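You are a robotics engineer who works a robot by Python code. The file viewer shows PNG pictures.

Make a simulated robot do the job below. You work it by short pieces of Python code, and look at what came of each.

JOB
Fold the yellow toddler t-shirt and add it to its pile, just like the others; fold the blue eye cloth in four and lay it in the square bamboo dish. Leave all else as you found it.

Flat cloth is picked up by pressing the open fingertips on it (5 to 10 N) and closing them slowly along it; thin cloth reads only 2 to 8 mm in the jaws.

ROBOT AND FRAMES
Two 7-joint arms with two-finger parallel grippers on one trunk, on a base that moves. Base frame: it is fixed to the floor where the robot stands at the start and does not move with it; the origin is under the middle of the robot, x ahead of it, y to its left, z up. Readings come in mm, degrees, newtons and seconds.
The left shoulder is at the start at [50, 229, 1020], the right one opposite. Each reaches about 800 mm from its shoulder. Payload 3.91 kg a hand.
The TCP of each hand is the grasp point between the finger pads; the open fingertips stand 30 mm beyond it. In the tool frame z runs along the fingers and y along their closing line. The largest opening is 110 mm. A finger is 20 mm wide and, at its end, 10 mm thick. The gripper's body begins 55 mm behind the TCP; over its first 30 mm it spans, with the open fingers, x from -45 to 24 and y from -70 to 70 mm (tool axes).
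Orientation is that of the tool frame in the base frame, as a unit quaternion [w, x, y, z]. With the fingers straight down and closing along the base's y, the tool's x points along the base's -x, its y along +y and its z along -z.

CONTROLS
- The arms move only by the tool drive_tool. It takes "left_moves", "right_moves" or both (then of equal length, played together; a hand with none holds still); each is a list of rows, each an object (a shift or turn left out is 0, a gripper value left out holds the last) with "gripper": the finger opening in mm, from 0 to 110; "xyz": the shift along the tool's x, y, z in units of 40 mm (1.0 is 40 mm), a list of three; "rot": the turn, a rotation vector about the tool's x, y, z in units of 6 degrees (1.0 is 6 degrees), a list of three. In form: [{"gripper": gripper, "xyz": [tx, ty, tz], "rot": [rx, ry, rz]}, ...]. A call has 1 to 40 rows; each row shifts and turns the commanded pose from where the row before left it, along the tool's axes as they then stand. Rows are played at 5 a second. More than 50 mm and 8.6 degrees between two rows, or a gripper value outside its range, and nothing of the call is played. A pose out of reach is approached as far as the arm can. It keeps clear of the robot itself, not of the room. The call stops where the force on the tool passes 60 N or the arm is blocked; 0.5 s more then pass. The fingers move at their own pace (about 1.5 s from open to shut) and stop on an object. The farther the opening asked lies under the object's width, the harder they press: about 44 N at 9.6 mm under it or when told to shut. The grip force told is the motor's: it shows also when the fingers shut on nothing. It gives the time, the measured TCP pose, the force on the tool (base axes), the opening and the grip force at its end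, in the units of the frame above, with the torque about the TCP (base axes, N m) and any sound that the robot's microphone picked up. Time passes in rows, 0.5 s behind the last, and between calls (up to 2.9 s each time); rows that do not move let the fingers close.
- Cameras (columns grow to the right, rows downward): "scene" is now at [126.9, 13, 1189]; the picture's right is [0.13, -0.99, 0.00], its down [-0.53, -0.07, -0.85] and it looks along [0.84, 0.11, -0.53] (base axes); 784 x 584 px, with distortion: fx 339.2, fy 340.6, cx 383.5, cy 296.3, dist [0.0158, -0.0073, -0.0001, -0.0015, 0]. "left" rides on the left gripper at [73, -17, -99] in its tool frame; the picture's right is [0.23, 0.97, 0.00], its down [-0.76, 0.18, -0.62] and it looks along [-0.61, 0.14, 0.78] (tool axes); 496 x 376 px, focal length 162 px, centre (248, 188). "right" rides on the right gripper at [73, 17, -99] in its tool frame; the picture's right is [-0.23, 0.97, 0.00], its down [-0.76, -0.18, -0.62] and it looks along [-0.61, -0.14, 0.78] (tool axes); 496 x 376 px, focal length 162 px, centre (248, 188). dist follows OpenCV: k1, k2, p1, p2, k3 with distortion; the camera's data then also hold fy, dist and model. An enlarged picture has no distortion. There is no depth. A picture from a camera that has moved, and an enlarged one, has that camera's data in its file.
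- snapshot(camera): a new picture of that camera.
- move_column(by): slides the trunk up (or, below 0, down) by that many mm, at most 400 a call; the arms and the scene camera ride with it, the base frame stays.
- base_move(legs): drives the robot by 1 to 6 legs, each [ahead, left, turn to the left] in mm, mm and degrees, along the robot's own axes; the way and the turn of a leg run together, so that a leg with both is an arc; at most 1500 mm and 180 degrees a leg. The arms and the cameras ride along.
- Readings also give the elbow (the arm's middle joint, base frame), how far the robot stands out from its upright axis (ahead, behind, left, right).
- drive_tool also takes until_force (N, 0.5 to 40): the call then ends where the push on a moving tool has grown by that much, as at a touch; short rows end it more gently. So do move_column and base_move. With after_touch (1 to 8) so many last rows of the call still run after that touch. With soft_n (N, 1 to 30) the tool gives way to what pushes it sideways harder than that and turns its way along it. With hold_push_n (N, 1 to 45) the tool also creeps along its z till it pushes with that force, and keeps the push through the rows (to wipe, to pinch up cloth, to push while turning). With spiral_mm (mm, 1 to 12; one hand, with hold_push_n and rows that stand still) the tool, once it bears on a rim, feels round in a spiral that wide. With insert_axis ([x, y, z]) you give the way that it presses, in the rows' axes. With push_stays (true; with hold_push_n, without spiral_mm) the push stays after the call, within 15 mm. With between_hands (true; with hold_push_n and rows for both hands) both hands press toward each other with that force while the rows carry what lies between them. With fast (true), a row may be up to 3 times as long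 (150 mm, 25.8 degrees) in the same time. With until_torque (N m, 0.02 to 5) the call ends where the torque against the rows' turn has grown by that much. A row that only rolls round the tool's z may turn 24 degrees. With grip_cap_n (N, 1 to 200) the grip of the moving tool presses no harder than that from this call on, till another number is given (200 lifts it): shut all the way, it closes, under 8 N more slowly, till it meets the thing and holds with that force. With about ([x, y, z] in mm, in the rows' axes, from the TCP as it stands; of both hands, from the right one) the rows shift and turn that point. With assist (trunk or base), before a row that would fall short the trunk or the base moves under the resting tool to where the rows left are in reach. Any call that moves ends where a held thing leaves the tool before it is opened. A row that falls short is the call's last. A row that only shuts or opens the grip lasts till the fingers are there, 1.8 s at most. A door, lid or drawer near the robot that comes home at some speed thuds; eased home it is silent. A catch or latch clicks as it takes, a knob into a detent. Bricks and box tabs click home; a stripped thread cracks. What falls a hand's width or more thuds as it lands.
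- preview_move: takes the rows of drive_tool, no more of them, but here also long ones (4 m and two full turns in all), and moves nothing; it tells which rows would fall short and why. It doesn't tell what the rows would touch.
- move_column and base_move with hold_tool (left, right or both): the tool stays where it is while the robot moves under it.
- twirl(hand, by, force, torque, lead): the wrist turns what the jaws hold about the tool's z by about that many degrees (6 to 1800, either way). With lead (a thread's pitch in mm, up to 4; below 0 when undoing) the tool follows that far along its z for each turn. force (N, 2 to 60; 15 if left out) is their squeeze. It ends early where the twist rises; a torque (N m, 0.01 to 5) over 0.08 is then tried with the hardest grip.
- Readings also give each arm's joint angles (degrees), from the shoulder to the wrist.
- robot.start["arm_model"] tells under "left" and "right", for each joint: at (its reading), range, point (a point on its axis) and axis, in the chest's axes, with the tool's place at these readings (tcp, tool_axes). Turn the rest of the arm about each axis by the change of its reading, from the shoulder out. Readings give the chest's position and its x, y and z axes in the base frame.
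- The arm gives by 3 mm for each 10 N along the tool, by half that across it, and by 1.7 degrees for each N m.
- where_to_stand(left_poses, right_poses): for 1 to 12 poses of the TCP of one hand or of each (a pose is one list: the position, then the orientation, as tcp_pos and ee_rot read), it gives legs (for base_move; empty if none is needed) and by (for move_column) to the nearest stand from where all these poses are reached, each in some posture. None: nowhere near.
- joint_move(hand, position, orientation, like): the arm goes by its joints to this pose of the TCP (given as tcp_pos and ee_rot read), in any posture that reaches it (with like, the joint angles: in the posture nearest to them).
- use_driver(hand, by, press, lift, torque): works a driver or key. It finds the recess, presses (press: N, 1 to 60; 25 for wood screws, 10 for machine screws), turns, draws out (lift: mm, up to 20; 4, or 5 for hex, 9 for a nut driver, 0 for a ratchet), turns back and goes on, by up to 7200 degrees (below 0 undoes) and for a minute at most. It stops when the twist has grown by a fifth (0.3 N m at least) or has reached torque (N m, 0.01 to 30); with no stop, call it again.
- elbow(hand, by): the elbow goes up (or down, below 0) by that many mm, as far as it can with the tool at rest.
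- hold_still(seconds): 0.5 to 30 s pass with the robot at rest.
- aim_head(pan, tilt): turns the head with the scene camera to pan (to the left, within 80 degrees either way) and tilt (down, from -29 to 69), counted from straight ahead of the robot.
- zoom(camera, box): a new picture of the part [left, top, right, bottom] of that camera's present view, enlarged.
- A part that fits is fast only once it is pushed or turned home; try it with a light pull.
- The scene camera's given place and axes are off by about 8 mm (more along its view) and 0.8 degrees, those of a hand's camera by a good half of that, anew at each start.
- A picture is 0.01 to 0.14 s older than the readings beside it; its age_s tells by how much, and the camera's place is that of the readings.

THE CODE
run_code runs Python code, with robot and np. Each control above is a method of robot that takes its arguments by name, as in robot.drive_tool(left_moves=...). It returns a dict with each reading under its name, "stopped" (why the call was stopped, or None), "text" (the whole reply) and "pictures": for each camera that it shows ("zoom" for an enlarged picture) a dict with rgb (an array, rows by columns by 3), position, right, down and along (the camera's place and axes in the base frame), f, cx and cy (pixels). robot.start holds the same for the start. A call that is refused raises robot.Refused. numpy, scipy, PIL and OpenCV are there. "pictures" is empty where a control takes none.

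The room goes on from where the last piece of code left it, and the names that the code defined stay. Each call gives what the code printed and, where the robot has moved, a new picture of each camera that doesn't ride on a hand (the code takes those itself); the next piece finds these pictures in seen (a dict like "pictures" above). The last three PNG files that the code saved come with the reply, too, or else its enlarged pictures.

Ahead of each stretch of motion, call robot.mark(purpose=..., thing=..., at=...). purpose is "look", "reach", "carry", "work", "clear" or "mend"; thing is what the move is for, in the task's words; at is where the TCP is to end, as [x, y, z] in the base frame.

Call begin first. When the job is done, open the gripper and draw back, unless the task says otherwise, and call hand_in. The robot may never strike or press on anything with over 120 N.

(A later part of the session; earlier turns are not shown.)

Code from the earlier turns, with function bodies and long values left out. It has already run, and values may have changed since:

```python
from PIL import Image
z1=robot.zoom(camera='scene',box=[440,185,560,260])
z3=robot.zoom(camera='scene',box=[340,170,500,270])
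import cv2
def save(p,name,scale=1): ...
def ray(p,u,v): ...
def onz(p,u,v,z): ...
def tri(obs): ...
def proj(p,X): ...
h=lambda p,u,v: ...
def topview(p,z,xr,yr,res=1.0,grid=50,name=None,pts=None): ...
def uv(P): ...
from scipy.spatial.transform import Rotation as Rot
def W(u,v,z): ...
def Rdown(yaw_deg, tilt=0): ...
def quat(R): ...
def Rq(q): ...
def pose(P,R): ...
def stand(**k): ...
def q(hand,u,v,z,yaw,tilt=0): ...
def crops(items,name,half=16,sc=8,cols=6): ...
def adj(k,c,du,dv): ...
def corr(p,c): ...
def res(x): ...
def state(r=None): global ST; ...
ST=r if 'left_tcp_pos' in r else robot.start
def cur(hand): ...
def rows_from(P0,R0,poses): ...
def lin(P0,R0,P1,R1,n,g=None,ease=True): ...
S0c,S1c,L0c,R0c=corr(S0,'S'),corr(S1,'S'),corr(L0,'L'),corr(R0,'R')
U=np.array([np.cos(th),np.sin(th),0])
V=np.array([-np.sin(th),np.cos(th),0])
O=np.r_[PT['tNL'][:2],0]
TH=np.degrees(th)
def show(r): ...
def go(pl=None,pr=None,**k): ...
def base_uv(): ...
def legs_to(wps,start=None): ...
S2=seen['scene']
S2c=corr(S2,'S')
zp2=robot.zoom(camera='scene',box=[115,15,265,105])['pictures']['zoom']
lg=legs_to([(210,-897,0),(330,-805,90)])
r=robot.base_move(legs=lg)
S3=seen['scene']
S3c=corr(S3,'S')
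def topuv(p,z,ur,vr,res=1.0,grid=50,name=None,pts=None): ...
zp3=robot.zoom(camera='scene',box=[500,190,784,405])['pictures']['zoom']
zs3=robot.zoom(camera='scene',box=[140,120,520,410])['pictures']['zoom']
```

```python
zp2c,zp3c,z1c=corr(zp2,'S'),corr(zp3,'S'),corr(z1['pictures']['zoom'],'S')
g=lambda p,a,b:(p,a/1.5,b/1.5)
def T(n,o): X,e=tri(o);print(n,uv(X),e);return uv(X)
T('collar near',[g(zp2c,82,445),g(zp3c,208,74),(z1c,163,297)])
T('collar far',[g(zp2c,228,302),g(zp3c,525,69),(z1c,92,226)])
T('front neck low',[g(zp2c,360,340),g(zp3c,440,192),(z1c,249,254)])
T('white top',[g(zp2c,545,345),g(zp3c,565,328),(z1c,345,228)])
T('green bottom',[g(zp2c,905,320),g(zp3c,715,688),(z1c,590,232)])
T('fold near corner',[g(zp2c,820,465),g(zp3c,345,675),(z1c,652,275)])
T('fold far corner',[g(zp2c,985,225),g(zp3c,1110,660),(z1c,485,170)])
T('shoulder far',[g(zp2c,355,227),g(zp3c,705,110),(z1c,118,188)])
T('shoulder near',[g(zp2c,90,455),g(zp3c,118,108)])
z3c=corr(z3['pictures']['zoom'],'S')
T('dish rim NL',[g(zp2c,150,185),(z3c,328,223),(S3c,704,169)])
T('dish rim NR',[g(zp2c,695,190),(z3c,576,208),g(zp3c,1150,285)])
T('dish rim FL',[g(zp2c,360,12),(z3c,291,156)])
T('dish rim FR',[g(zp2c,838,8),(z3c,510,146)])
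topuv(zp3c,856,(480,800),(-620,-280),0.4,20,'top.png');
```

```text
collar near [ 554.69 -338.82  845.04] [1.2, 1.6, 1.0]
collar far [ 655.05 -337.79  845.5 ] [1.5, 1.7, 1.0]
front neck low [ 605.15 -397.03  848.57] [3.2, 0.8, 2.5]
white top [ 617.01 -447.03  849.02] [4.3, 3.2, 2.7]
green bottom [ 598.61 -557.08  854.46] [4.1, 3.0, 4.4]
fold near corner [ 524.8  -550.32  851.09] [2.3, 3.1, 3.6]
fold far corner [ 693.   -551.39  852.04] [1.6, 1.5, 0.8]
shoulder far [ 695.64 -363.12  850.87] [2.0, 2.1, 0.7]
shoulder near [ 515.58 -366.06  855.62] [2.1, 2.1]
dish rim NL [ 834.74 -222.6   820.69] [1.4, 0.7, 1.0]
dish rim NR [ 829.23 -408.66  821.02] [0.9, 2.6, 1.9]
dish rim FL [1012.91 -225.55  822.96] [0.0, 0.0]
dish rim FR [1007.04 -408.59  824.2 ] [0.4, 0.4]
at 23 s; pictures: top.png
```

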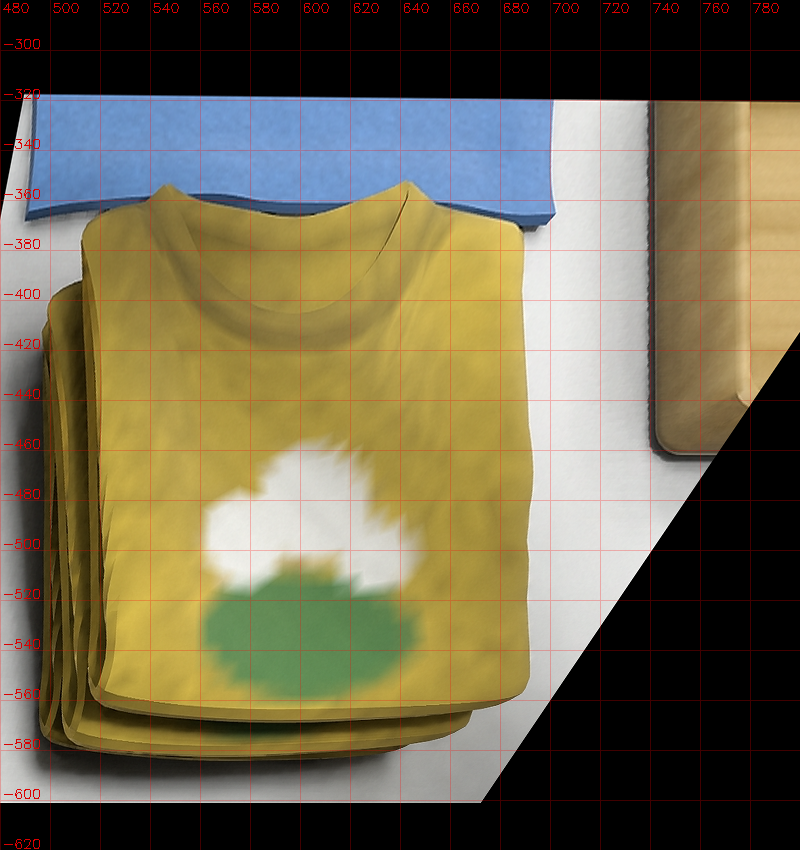

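```python
def RT(tilt=0,yaw=0): return Rdown(TH+90+yaw,tilt)
def tip(u,v,z,tilt=0,yaw=0,g=None):
    R=RT(tilt,yaw);return (W(u,v,z)-30*R[:,2],R,g)
def curtip(hand):
    P,R=cur(hand);return uv(P+30*R[:,2])
def pv(pl=None,pr=None):
    a={}
    if pl is not None:a['left_moves']=rows_from(*cur('left'),pl)
    if pr is not None:a['right_moves']=rows_from(*cur('right'),pr)
    t=robot.preview_move(**a)['text'];print(t);return t
print(curtip('left'),curtip('right'))
ZT=795
nl=[tip(155,-550,830),tip(155,-550,797),tip(155,-420,900,-15),tip(155,-295,810,-30)]
nr=[tip(453,-472,830),tip(453,-472,797),tip(440,-420,840,-15),tip(440,-373,810,-30)]
pv(nl,nr)
fl=[tip(155,-200,880,10),tip(155,-82,830,25),tip(155,-82,797,25),tip(155,-215,900,32),tip(155,-340,815,40)]
fr=[tip(453,-250,880,0),tip(453,-164,830,10),tip(453,-164,797,10),tip(440,-215,840,25),tip(440,-263,810,40)]
pv(nl+fl,nr+fr)
```

```text
[  59.94 -538.61  989.9 ] [ 538.47 -355.12  990.5 ]
left hand would fall short: row 1, 2 (row 1: joint 4 at its end (1 is at the shoulder); short by 56.0 mm and 0.0 degrees; another posture of the arm reaches the last pose; with assist the robot looks for a place from which the rows are in reach)
right hand would fall short: row 3, 4 (row 3: joint 1, 2 at its end (1 is at the shoulder); short by 35.0 mm and 7.0 degrees; another posture of the arm reaches the last pose; with assist the robot looks for a place from which the rows are in reach)
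left hand would fall short: row 1, 2 (row 1: joint 4 at its end (1 is at the shoulder); short by 56.0 mm and 0.0 degrees; another posture of the arm reaches the last pose; with assist the robot looks for a place from which the rows are in reach)
right hand would fall short: row 3, 4, 5, 6, 7, 8, 9 (row 3: joint 1, 2 at its end (1 is at the shoulder); short by 35.0 mm and 7.0 degrees; another posture of the arm reaches the last pose; with assist the robot looks for a place from which the rows are in reach)
at 23 s; pictures: scene
```

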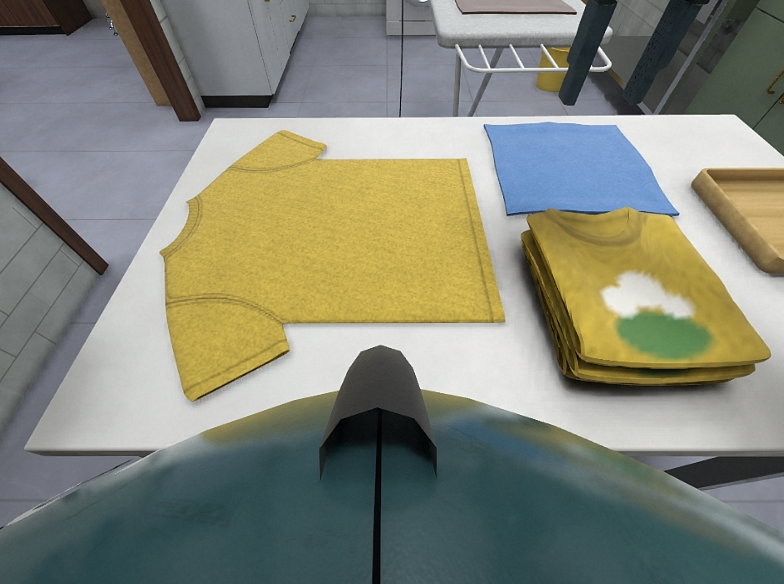

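```python
AM=robot.start['arm_model']
def rodr(a,t):
    K=np.array([[0,-a[2],a[1]],[a[2],0,-a[0]],[-a[1],a[0],0]]);return np.eye(3)+np.sin(t)*K+(1-np.cos(t))*K@K
AX={h_:np.array(AM[h_]['axis'])/np.linalg.norm(AM[h_]['axis'],axis=1)[:,None] for h_ in('left','right')}
def fk(hand,qd):
    m=AM[hand];R=np.eye(3);t=np.zeros(3);pts=[];axs=[]
    for i in range(7):
        p=np.array(m['point'][i]);a=AX[hand][i];pts.append(R@p+t);axs.append(R@a)
        Ri=rodr(a,np.radians(qd[i]-m['at'][i]));t=t+R@(p-Ri@p);R=R@Ri
    return R@np.array(m['tcp'])+t,R@np.array(m['tool_axes']).T,np.array(pts),np.array(axs)
def chest(): return np.array(ST['chest position']),np.array(ST['chest axes']).T
for hd_ in('left','right'):
    C,A=chest();P,R,pts,_=fk(hd_,ST[hd_+'_joint angles']);print(C+A@P,ST[hd_+'_tcp_pos'],C+A@pts[3],ST[hd_+'_elbow'])
    print(np.round(A@R-cur(hd_)[1],3))
for q4 in(2,20,40,90,130,144):
    qq=list(AM['left']['at']);qq[3]=q4;_,_,pts,_=fk('left',qq);print(q4,np.linalg.norm(pts[5]-pts[1]))
def ik(hand,Pc,Rc,q0,it=60,clip=True):
    qv=np.array(q0,float);rg=np.array(AM[hand]['range'])
    for _ in range(it):
        P,R,pts,axs=fk(hand,qv);e=np.r_[(Pc-P)/200,Rot.from_matrix(Rc@R.T).as_rotvec()]
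        if np.linalg.norm(e)<1e-3:break
        J=np.vstack([np.cross(axs,P-pts).T/200,axs.T])
        dq=J.T@np.linalg.solve(J@J.T+1e-3*np.eye(6),e);dq*=min(1,.4/np.abs(dq).max());qv+=np.degrees(dq)
        if clip:qv=np.clip(qv,rg[:,0],rg[:,1])
    return qv,np.linalg.norm(e)
def chest_at(u,v,hd,z): return W(u,v,z),Rot.from_euler('z',TH+hd,degrees=True).as_matrix()
rng=np.random.default_rng(0)
def sols(hand,pz,ch,n=40):
    C,A=ch;Pc=A.T@(pz[0]-C);Rc=A.T@pz[1];rg=np.array(AM[hand]['range']);out=[]
    for _ in range(n):
        qv,e=ik(hand,Pc,Rc,rng.uniform(rg[:,0],rg[:,1]))
        if e<2e-3: out.append((min((qv-rg[:,0]).min(),(rg[:,1]-qv).min()),qv,uv(C+A@fk(hand,qv)[2][3])))
    return sorted(out,key=lambda x:-x[0])
for z in(1020,1150):
  for hand,L in(('left',nl[1::2]+fl[2::2]),('right',nr[1::2]+fr[2::2])):
    for pz in L:
        o=sols(hand,pz,chest_at(343,-808,90,z),25)
        print(z,hand,uv(pz[0]).round(),len(o),(round(o[0][0]),o[0][1].round(),o[0][2].round()) if o else None)
```

```text
[ 675.65 -411.62 1019.8 ] [675.4, -411.4, 1019.9] [ 477.61 -593.24 1075.2 ] [478.0, -593.1, 1075.0]
[[-0. -0.  0.]
 [-0.  0. -0.]
 [ 0. -0. -0.]]
[1090.51 -111.22 1020.78] [1090.4, -111.0, 1020.5] [1345.15 -270.36 1205.19] [1345.0, -270.0, 1205.0]
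[[ 0.  0.  0.]
 [ 0. -0. -0.]
 [ 0. -0.  0.]]
2 610.6600216337897
20 607.7235395683809
40 586.9307312089734
90 459.6616060267138
130 294.1470933887971
144 226.69115581844602
1020 left [ 155. -550.  827.] 0 None
1020 left [ 155. -280.  836.] 5 (14, array([ 103.,   14., -131.,   47.,  138., -101.,   23.]), array([  55., -458., 1077.]))
1020 left [155. -95. 824.] 11 (33, array([  96.,   15., -114.,   41.,   99.,  -57.,   28.]), array([  53., -454., 1042.]))
1020 left [ 155. -359.  838.] 10 (11, array([  34.,   37.,  -34.,  133.,   26., -103.,   49.]), array([ -64., -603.,  818.]))
1020 right [ 453. -472.  827.] 9 (17, array([ 126.,   28., -128.,  127.,  107.,  -58.,   83.]), array([ 705., -523., 1173.]))
1020 right [ 440. -358.  836.] 6 (21, array([ 102.,   18., -114.,   74.,  -50.,   94., -132.]), array([ 651., -463., 1076.]))
1020 right [ 453. -169.  827.] 10 (33, array([ 89.,  13., -89.,  51.,  82., -82.,  38.]), array([ 621., -451., 1014.]))
1020 right [ 440. -282.  833.] 5 (19, array([  66.,   31.,  -70.,  111., -145.,   90., -111.]), array([ 716., -504.,  913.]))
1150 left [ 155. -550.  827.] 3 (5, array([ 42.,  57., -73., 139.,  55., -93.,  78.]), array([-135., -630., 1015.]))
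1150 left [ 155. -280.  836.] 6 (9, array([  87.,    9., -133.,   35.,  -45.,   93., -163.]), array([  81., -451., 1120.]))
1150 left [155. -95. 824.] 11 (23, array([ 72.,   8., -75.,  25.,  63., -55.,  20.]), array([  90., -462., 1060.]))
1150 left [ 155. -359.  838.] 11 (21, array([  7.,  26., -26., 123.,   5., -83.,  35.]), array([ -13., -704.,  872.]))
1150 right [ 453. -472.  827.] 8 (23, array([ 58.,  38., -82., 121.,  62., -92.,  81.]), array([ 746., -538., 1016.]))
1150 right [ 440. -358.  836.] 2 (25, array([  82.,   17., -107.,   66.,  -66.,   90., -134.]), array([ 643., -459., 1104.]))
1150 right [ 453. -169.  827.] 8 (32, array([ 76.,   9., -89.,  42.,  76., -71.,  35.]), array([ 599., -458., 1075.]))
1150 right [ 440. -282.  833.] 12 (42, array([ 65.,  31., -91., 102.,  26., -72.,  82.]), array([ 717., -510., 1032.]))
at 23 s; pictures: none, as the robot has not moved
```

```python
def track(hand,poses,ch,q0,verbose=False):
    rg=np.array(AM[hand]['range']);qv=np.array(q0,float);out=[]
    for i,pz in enumerate(poses):
        C,A=ch(i) if callable(ch) else ch
        Pc=A.T@(pz[0]-C);Rc=A.T@pz[1]
        for k in range(5):
            qv,e=ik(hand,Pc,Rc,qv,15)
            P,R,pts,axs=fk(hand,qv);J=np.vstack([np.cross(axs,P-pts).T/200,axs.T]);n=np.linalg.svd(J)[2][-1]
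            gr=np.exp(-(qv-rg[:,0])/10)-np.exp(-(rg[:,1]-qv)/10);gr[3]=0
            st=gr@n*30; st+= -0.0
            ez=(A@pts[3]+C)[2]
            if ez<980: st+=np.sign((A@fk(hand,qv+n)[2][3]+C)[2]-ez)*(980-ez)*.05
            qv=qv+n*np.clip(st,-3,3)
        qv,e=ik(hand,Pc,Rc,qv,30)
        m=np.minimum(qv-rg[:,0],rg[:,1]-qv);out.append((e,m.min(),int(m.argmin())+1,qv.copy(),uv(C+A@fk(hand,qv)[2][3])))
        if verbose: print(uv(pz[0]).round(),round(e,3),qv.round(),out[-1][4].round())
    return out
def dense(keys,step=25,rs=6):
    o=[keys[0]]
    for a,b in zip(keys[:-1],keys[1:]):
        n=max(1,int(np.ceil(max(np.linalg.norm(b[0]-a[0])/step,np.degrees(Rot.from_matrix(a[1].T@b[1]).magnitude())/rs))))
        o+=lin(a[0],a[1],b[0],b[1],n,b[2],ease=False)
    return o
def summ(o): 
    i=int(np.argmin([x[1] for x in o]));return f"err {max(x[0] for x in o):.3f} margin {o[i][1]:.0f} j{o[i][2]} at {i}/{len(o)} elbowz>={min(x[4][2] for x in o):.0f}"
nl=[tip(155,-550,830),tip(155,-550,797),tip(155,-420,900,-12),tip(155,-295,810,-25)]
for z in(1100,1150,1200):
    ch=chest_at(343,-808,90,z)
    print(z,'L cur',summ(track('left',dense(nl+fl,40,10),ch,ST['left_joint angles'])))
    print(z,'R flip',summ(track('right',dense(nr+fr,40,10),ch,[58,38,-82,121,62,-92,81])))
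```

```text
1100 L cur err 0.060 margin 0 j4 at 0/30 elbowz>=1061
1100 R flip err 0.001 margin 18 j4 at 0/18 elbowz>=1026
1150 L cur err 0.001 margin 2 j4 at 0/30 elbowz>=1078
1150 R flip err 0.001 margin 21 j4 at 0/18 elbowz>=1041
1200 L cur err 3.452 margin 0 j4 at 20/30 elbowz>=1094
1200 R flip err 0.001 margin 22 j6 at 5/18 elbowz>=1060
at 23 s; pictures: none, as the robot has not moved
```

```python
robot.mark(purpose='reach',thing='near sleeve and hem corner of the yellow t-shirt',at=list(tip(453,-472,797)[0]))
r=robot.move_column(by=110);show(r)
pz=tip(450,-465,940)
try:
    r=robot.joint_move(hand='right',position=[float(x) for x in pz[0]],orientation=quat(pz[1]),like=[70,40,-85,121,70,-100,81]);print(r['text']);state(r)
except robot.Refused as e: print('refused',e)
```

```text
stopped None; time 24.8; left_tcp_pos [674.7, -410.7, 1128.7]; right_tcp_pos [1090.2, -110.5, 1129.5]; left_opening 49.6; right_opening 49.6; left_ft_force [-0.3, 0.0, -0.2]; right_ft_force [-0.1, 0.1, 0.6]; left_finger_force 0.1; right_finger_force 0.0; left_elbow [477.0, -593.1, 1184.0]; right_elbow [1344.9, -269.9, 1314.8]; robot x, y, heading [1018.2, -599.1, 105.3]; stands out [500.0, 300.0, 580.0, 480.0]; chest position [1016.8, -597.1, 1129.3]; 
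time: 29.9
left_tcp_pos: [675.4, -411.2, 1129.6]
left_ee_rot: [0.001, 0.795, -0.606, 0.0]
left_ft_force: [-0.2, 0.0, -0.1]
left_moment: [0.0, -0.03, 0.0]
left_opening: 49.6
left_finger_force: 0.2
left_joint angles: [116.8, 72.3, -74.4, 129.6, -54.9, 114.7, -113.7]
left_elbow: [478.0, -593.0, 1184.0]
right_tcp_pos: [1033.6, -239.3, 970.4]
right_ee_rot: [0.001, 0.793, -0.609, 0.002]
right_ft_force: [-0.2, 0.4, -0.2]
right_moment: [-0.07, -0.03, 0.0]
right_opening: 49.6
right_finger_force: 0.1
right_joint angles: [86.9, 38.5, -80.1, 125.3, 92.8, -98.0, 87.2]
right_elbow: [1327.9, -195.0, 1117.9]
trunk travel left (down, up): [-350.0, 153.0]
robot x, y, heading: [1018.2, -599.1, 105.3]
stands out: [380.0, 300.0, 580.0, 470.0]
chest position: [1017.0, -596.8, 1128.6]
chest axes: [[-0.2662, 0.9639, 0.0001], [-0.9639, -0.2662, 0.0001], [0.0001, 0.0, 1.0]]
head pan, tilt: [-0.1, 54.9]
at 30 s; pictures: scene
```

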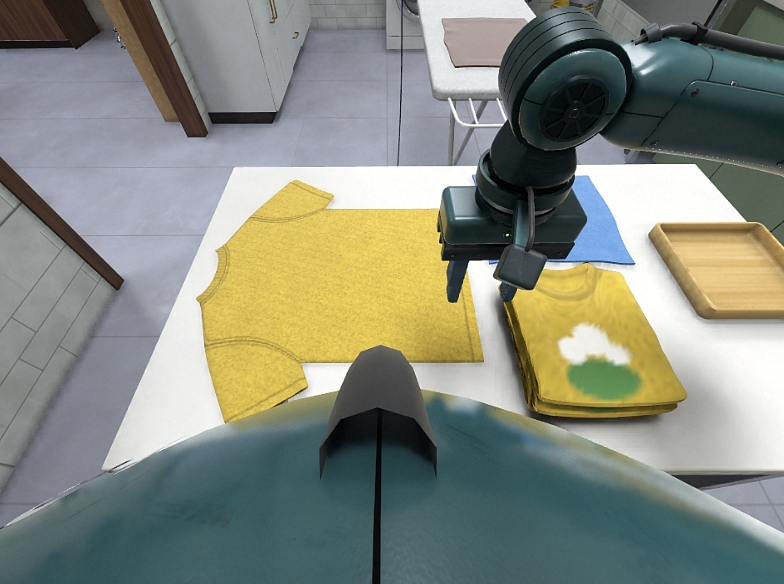

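```python
S4c=corr(seen['scene'],'S')
nl=[tip(120,-545,930,-5),tip(155,-550,822,-8),tip(155,-550,797,-8),tip(155,-420,900,-16),tip(155,-295,810,-25)]
nr=[tip(451,-468,880),tip(453,-472,822),tip(453,-472,797),tip(440,-420,840,-15),tip(440,-373,810,-30)]
t=pv(nl,nr)
pv(nl+fl,nr+fr)
def spline(hand,keys,n,g=None):
    # smooth path from the present pose through the keys
    from scipy.interpolate import PchipInterpolator,CubicSpline
    P0,R0=cur(hand);Ps=[P0]+[k[0] for k in keys];Rs=[R0]+[k[1] for k in keys]
    rv=[np.zeros(3)]
    s_=[0]
    for i in range(1,len(Ps)): s_.append(s_[-1]+max(np.linalg.norm(Ps[i]-Ps[i-1]),5*np.degrees(Rot.from_matrix(Rs[i-1].T@Rs[i]).magnitude()),1e-3))
    s_=np.array(s_)/s_[-1];tt=np.arange(1,n+1)/n;tt=.4*tt+.6*(3*tt**2-2*tt**3)
    UVs=np.array([uv(p) for p in Ps]);f=PchipInterpolator(s_,UVs)
    from scipy.spatial.transform import Slerp
    sl=Slerp(s_,Rot.from_matrix(np.array(Rs)))
    return [(W(*f(t)),sl(min(t,1)).as_matrix(),g) for t in tt]
if 'every row' in t:
    r=go(spline('left',nl[:2],11,40),spline('right',nr[:2],11,40));show(r)
    print(curtip('left'),curtip('right'),ST['left_joint angles'])
    L2=robot.snapshot(camera='left')['pictures']['left'];R2=robot.snapshot(camera='right')['pictures']['right']
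    save(L2,'a.png',2);save(R2,'b.png',2)
```

```text
every row is in reach
every row is in reach
stopped None; time 33.0; left_tcp_pos [769.3, -393.6, 851.5]; right_tcp_pos [1037.2, -245.9, 851.4]; left_opening 39.8; right_opening 39.8; left_ft_force [0.1, 0.0, 0.0]; right_ft_force [-0.3, 0.1, 0.1]; left_finger_force 0.0; right_finger_force 0.1; left_elbow [496.0, -497.0, 1092.0]; right_elbow [1334.0, -206.0, 1057.9]; robot x, y, heading [1018.2, -599.1, 105.3]; stands out [380.0, 300.0, 540.0, 460.0]; chest position [1016.8, -597.0, 1129.6]; 
[ 155.35 -549.74  821.79] [ 452.33 -471.78  821.4 ] [79.8, 56.1, -101.3, 137.5, -100.6, 82.2, -98.3]
at 33 s; pictures: scene, a.png, b.png
```

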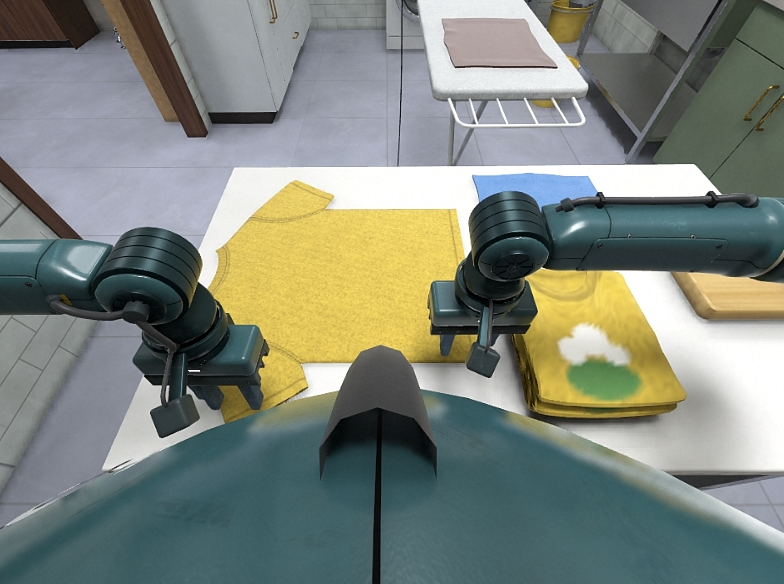

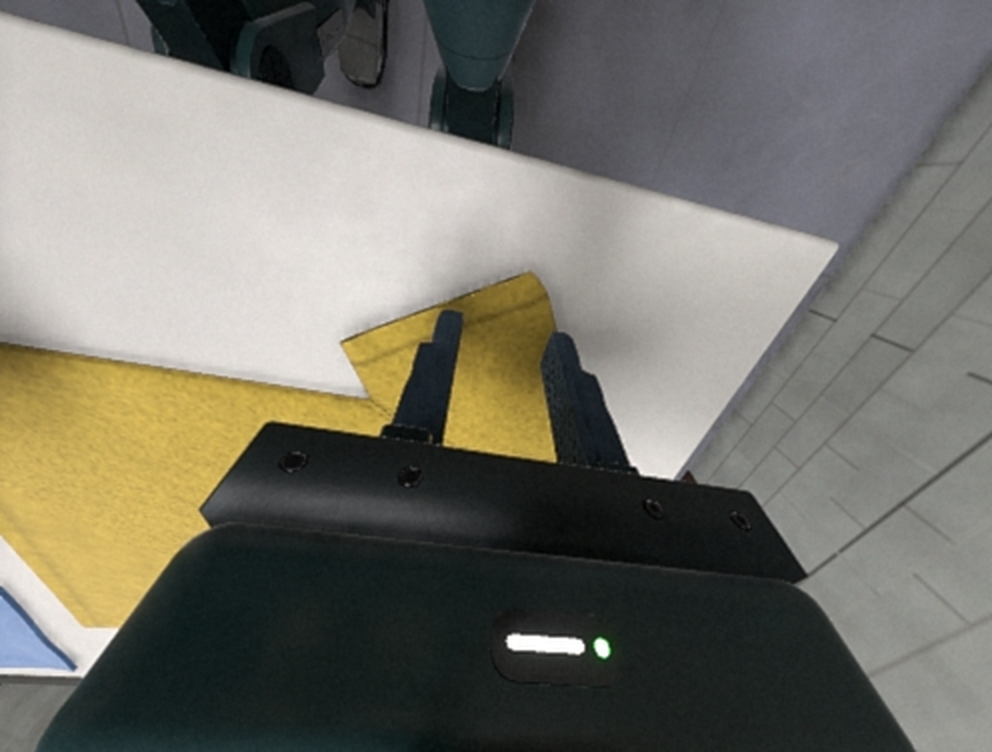

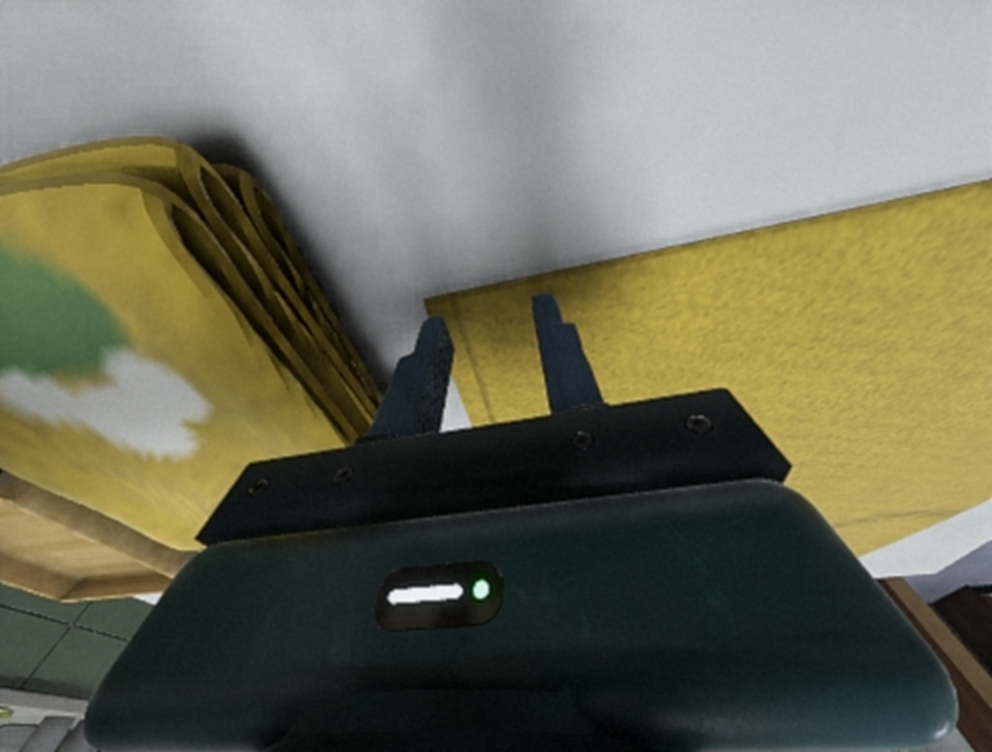

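```python
L2c,R2c=corr(L2,'L'),corr(R2,'R')
for n,(a,b) in dict(tipc=(530,271),slRf=(341,343),armpit=(366,398),tcorner=(838,245)).items(): print('L',n,uv(onz(L2c,a/2,b/2,798 if n!='tcorner' else 795)))
print('R hem corner',uv(onz(R2c,425/2,300/2,798)),'edge',uv(onz(R2c,980/2,182/2,798)))
def fingers(hand,op=None):
    P,R=cur(hand);op=ST[hand+'_opening'] if op is None else op
    return [P+R@np.array([x,s*(op/2+y),30]) for s in(-1,1) for x,y in((-10,0),(10,0),(10,10),(-10,10))]
for hand,p in(('left',L2c),('right',R2c)):
    F=fingers(hand);print(hand,(proj(p,F)*2).round().tolist())
    c=curtip(hand);topuv(p,798,(c[0]-100,c[0]+100),(c[1]-70,c[1]+80),0.3,20,hand+'.png',pts=[uv(f) for f in F])
a=np.hstack([np.array(Image.open('left.png')),np.array(Image.open('right.png'))]);Image.fromarray(a).save('top.png')
import os;os.remove('left.png');os.remove('right.png')
```

```text
L tipc [ 141.6  -576.12  798.  ]
L slRf [ 232.68 -516.86  798.  ]
L armpit [ 218.65 -482.39  798.  ]
L tcorner [  -6.77 -620.73  795.  ]
R hem corner [ 488.75 -479.3   798.  ] edge [ 250.19 -477.71  798.  ]
left [[448.0, 343.0], [454.0, 305.0], [431.0, 301.0], [427.0, 339.0], [528.0, 358.0], [540.0, 323.0], [560.0, 327.0], [547.0, 361.0]]
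right [[462.0, 348.0], [449.0, 311.0], [428.0, 316.0], [443.0, 352.0], [545.0, 332.0], [539.0, 292.0], [563.0, 287.0], [567.0, 327.0]]
at 33 s; pictures: top.png
```

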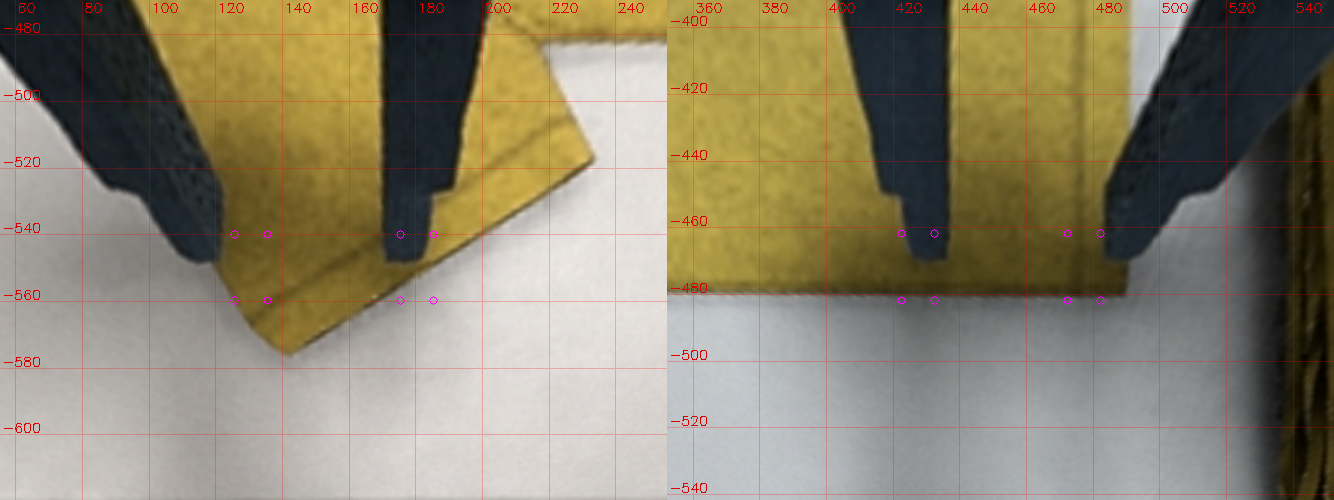

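```python
r=go(lin(*cur('left'),*tip(158,-546,806,-8)[:2],3),lin(*cur('right'),*tip(455,-469,806)[:2],3));show(r)
print(curtip('left'),curtip('right'))
still=[dict(xyz=[0,0,0])]*6
r=robot.drive_tool(left_moves=still,right_moves=still,hold_push_n=7);print(r['text']);state(r)
print(curtip('left'),curtip('right'))
def hands(n='a.png',sc=1.6,box=None):
    global LP,RP
    if box is None:
        LP=robot.snapshot(camera='left')['pictures']['left'];RP=robot.snapshot(camera='right')['pictures']['right']
    else:
        LP=robot.zoom(camera='left',box=box)['pictures']['zoom'];RP=robot.zoom(camera='right',box=box)['pictures']['zoom']
    save(dict(rgb=np.hstack([LP['rgb'],RP['rgb']])),n,sc)
hands(box=[168,100,328,220])
```

```text
stopped None; time 34.0; left_tcp_pos [770.2, -389.3, 836.3]; right_tcp_pos [1039.2, -242.7, 835.3]; left_opening 39.8; right_opening 39.8; left_ft_force [-0.2, -0.1, -0.2]; right_ft_force [-0.3, 0.7, 0.4]; left_finger_force 0.1; right_finger_force 0.1; left_elbow [499.1, -489.9, 1089.0]; right_elbow [1337.9, -209.8, 1051.0]; robot x, y, heading [1018.2, -599.1, 105.3]; stands out [380.0, 300.0, 540.0, 470.0]; chest position [1016.8, -597.1, 1129.7]; 
[ 157.33 -545.82  806.59] [ 454.83 -469.17  805.3 ]
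time: 35.3
left_tcp_pos: [770.7, -390.4, 830.5]
left_ee_rot: [0.04, 0.791, -0.608, 0.054]
left_ft_force: [-1.4, 0.2, 5.8]
left_mean force: [-0.91, 0.17, 3.74]
left_moment: [0.04, -0.08, 0.02]
left_opening: 39.4
left_finger_force: 0.0
left_joint angles: [78.5, 54.7, -104.4, 135.3, -104.1, 79.3, -98.3]
left_elbow: [498.9, -491.0, 1085.8]
right_tcp_pos: [1039.2, -242.7, 833.1]
right_ee_rot: [-0.002, 0.793, -0.609, -0.003]
right_ft_force: [0.5, 0.0, 8.4]
right_mean force: [0.33, 0.19, 5.48]
right_moment: [0.01, -0.2, -0.01]
right_opening: 39.8
right_finger_force: 0.3
right_joint angles: [71.5, 39.7, -92.2, 123.4, 70.0, -86.2, 85.1]
right_elbow: [1337.1, -209.8, 1049.1]
left joints allow a turn about the tool's z of: [70.0, -270.0]
right joints allow a turn about the tool's z of: [90.0, -260.0]
trunk travel left (down, up): [-350.0, 153.0]
robot x, y, heading: [1018.2, -599.1, 105.3]
stands out: [380.0, 300.0, 540.0, 470.0]
chest position: [1016.9, -597.5, 1129.5]
chest axes: [[-0.2662, 0.9639, 0.0008], [-0.9639, -0.2662, 0.0], [0.0002, -0.0008, 1.0]]
head pan, tilt: [-0.1, 54.9]
[ 157.59 -546.89  800.77] [ 454.98 -469.06  803.1 ]
at 35 s; pictures: scene, a.png
```

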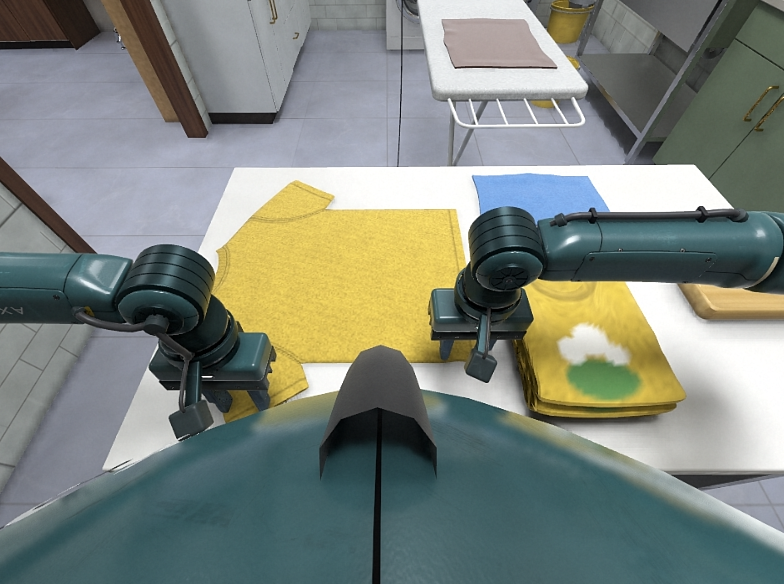

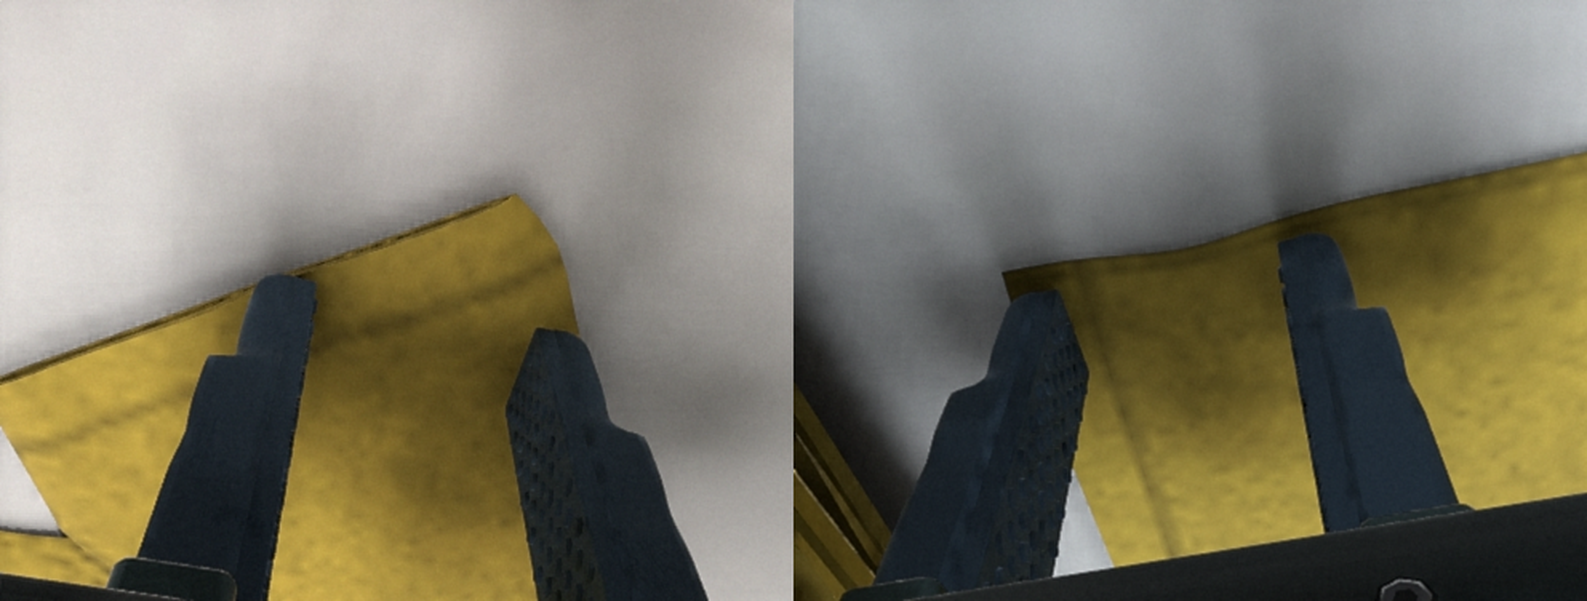

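```python
ops=[35,30,25,20,15,10,5,0,0]
lm=[dict(gripper=o) for o in ops]
rm=[dict(gripper=o,xyz=[0,1.5/40 if i<7 else 0,0]) for i,o in enumerate(ops)]
r=robot.drive_tool(left_moves=lm,right_moves=rm,hold_push_n=7);show(r)
print(curtip('left'),curtip('right'))
hands(box=[168,100,328,220])
```

```text
stopped None; time 37.6; left_tcp_pos [771.4, -389.8, 830.5]; right_tcp_pos [1029.1, -245.1, 833.2]; left_opening 3.4; right_opening 3.1; left_ft_force [0.6, 0.4, 7.2]; right_ft_force [1.3, 0.4, 7.5]; left_finger_force 43.9; right_finger_force 44.0; left_elbow [498.9, -491.0, 1085.8]; right_elbow [1327.0, -206.0, 1047.1]; robot x, y, heading [1018.2, -599.1, 105.3]; stands out [380.0, 300.0, 530.0, 460.0]; chest position [1017.2, -597.4, 1129.4]; 
[ 158.44 -546.71  800.8 ] [ 444.64 -468.82  803.2 ]
at 38 s; pictures: scene, a.png
```

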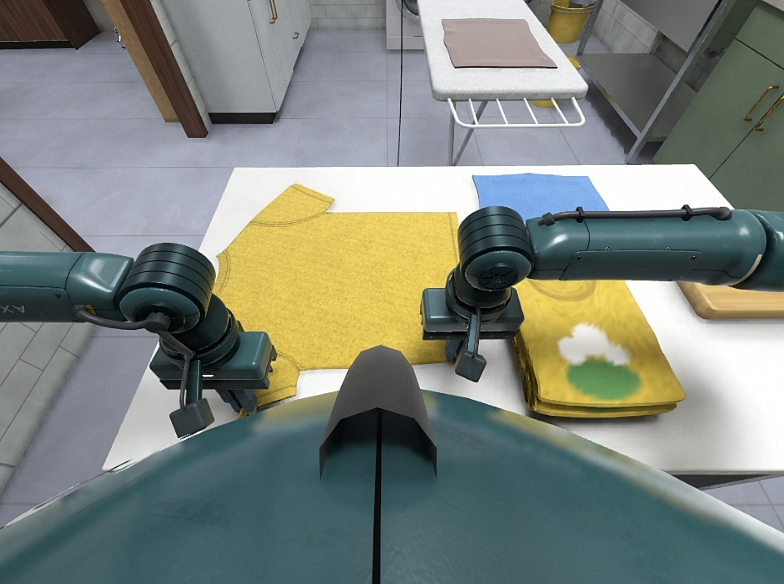

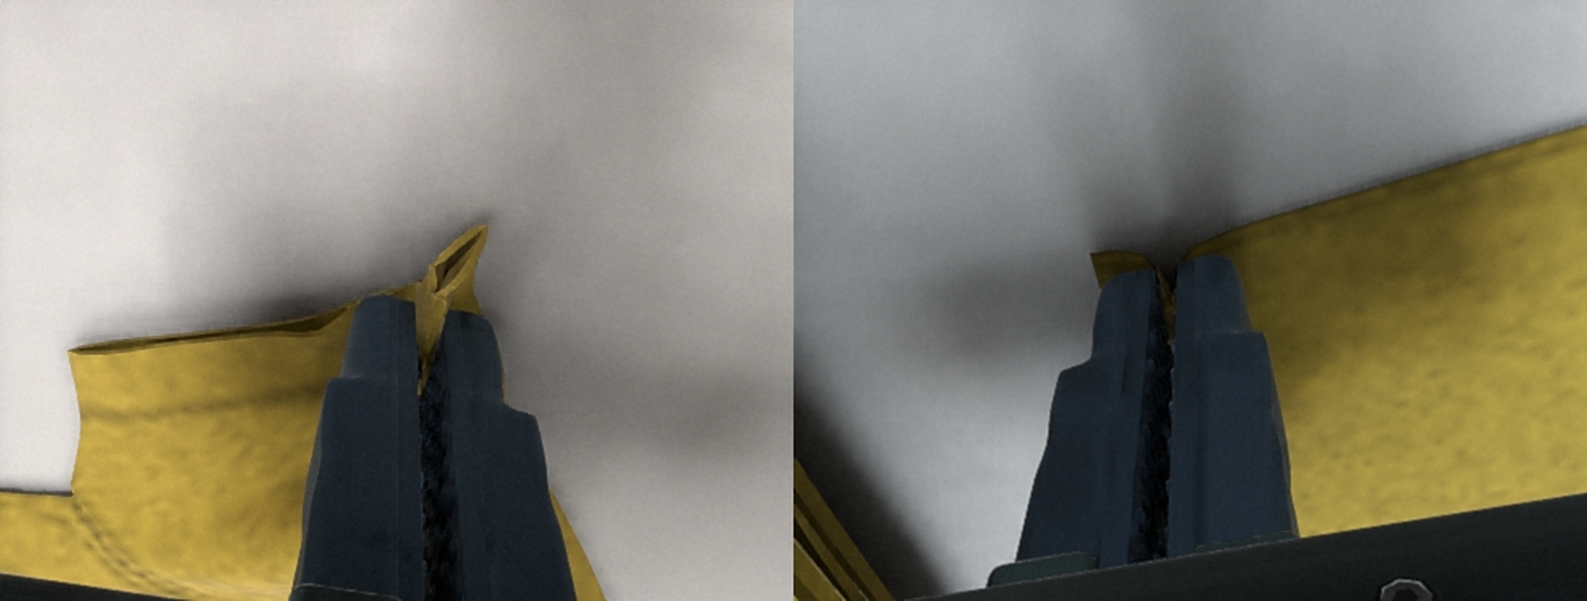

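```python
def sc(): return corr(robot.snapshot(camera='scene')['pictures']['scene'],'S')
def scz(box): return corr(robot.zoom(camera='scene',box=box)['pictures']['zoom'],'S')
p=scz([160,150,540,430]);a=topuv(p,799,(0,540),(-620,-20),0.7,20);b=topuv(S4c,799,(0,540),(-620,-20),0.7,20)
Image.fromarray(np.hstack([b,a])).save('top.png')
```

```text
at 38 s; pictures: top.png
```

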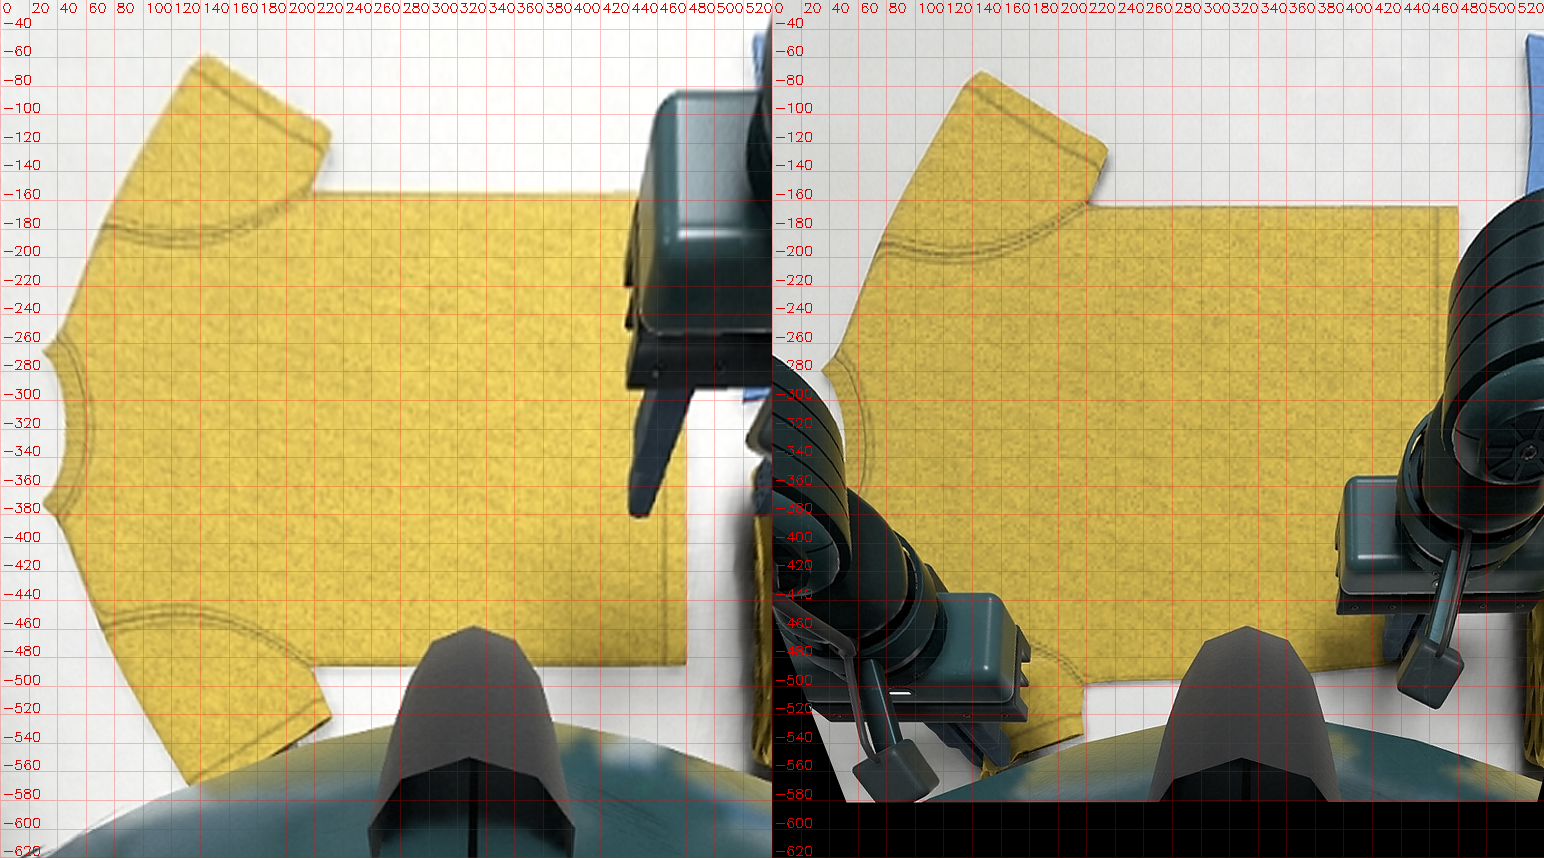

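```python
def arc(hand,u1,v1,z1,H,t0,t1,n,y0=0,y1=0,frac=1):
    a=curtip(hand);o=[]
    for i in range(1,n+1):
        t=i/n;t=.5*t+.5*(3*t*t-2*t**3);ph=np.pi*t;s=(1-np.cos(ph))/2
        s=.8*s+.2*t
        o.append(tip(a[0]+(u1-a[0])*s,a[1]+(v1-a[1])*s,a[2]+(z1-a[2])*s+H*np.sin(ph),t0+(t1-t0)*t,y0+(y1-y0)*t))
    return o
pl=arc('left',156,-312,828,92,-8,-25,18);pr=arc('right',445,-385,820,36,0,-30,18)
if 'every row' in pv(pl,pr):
    robot.mark(purpose='work',thing='fold the near side of the yellow t-shirt',at=list(pl[-1][0]))
    r=go(pl,pr);show(r);print(curtip('left'),curtip('right'))
    hands(box=[118,60,378,256])
    p=scz([160,150,540,430]);save(p,'b.png',1.5);topuv(p,801,(0,540),(-620,-20),0.7,20,'top.png')
```

```text
every row is in reach
stopped None; time 41.7; left_tcp_pos [706.8, -156.0, 852.8]; right_tcp_pos [1003.7, -149.4, 843.3]; left_opening 3.4; right_opening 3.1; left_ft_force [0.4, 0.0, -0.2]; right_ft_force [-1.0, -0.2, 2.2]; left_finger_force 44.5; right_finger_force 43.5; left_elbow [603.2, -360.0, 1086.1]; right_elbow [1246.8, -188.8, 1045.9]; robot x, y, heading [1018.2, -599.1, 105.3]; stands out [650.0, 300.0, 400.0, 390.0]; chest position [1016.8, -597.1, 1128.7]; 
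[ 155.91 -312.55  825.59] [ 444.52 -385.04  817.36]
at 42 s; pictures: scene, a.png, b.png, top.png
```

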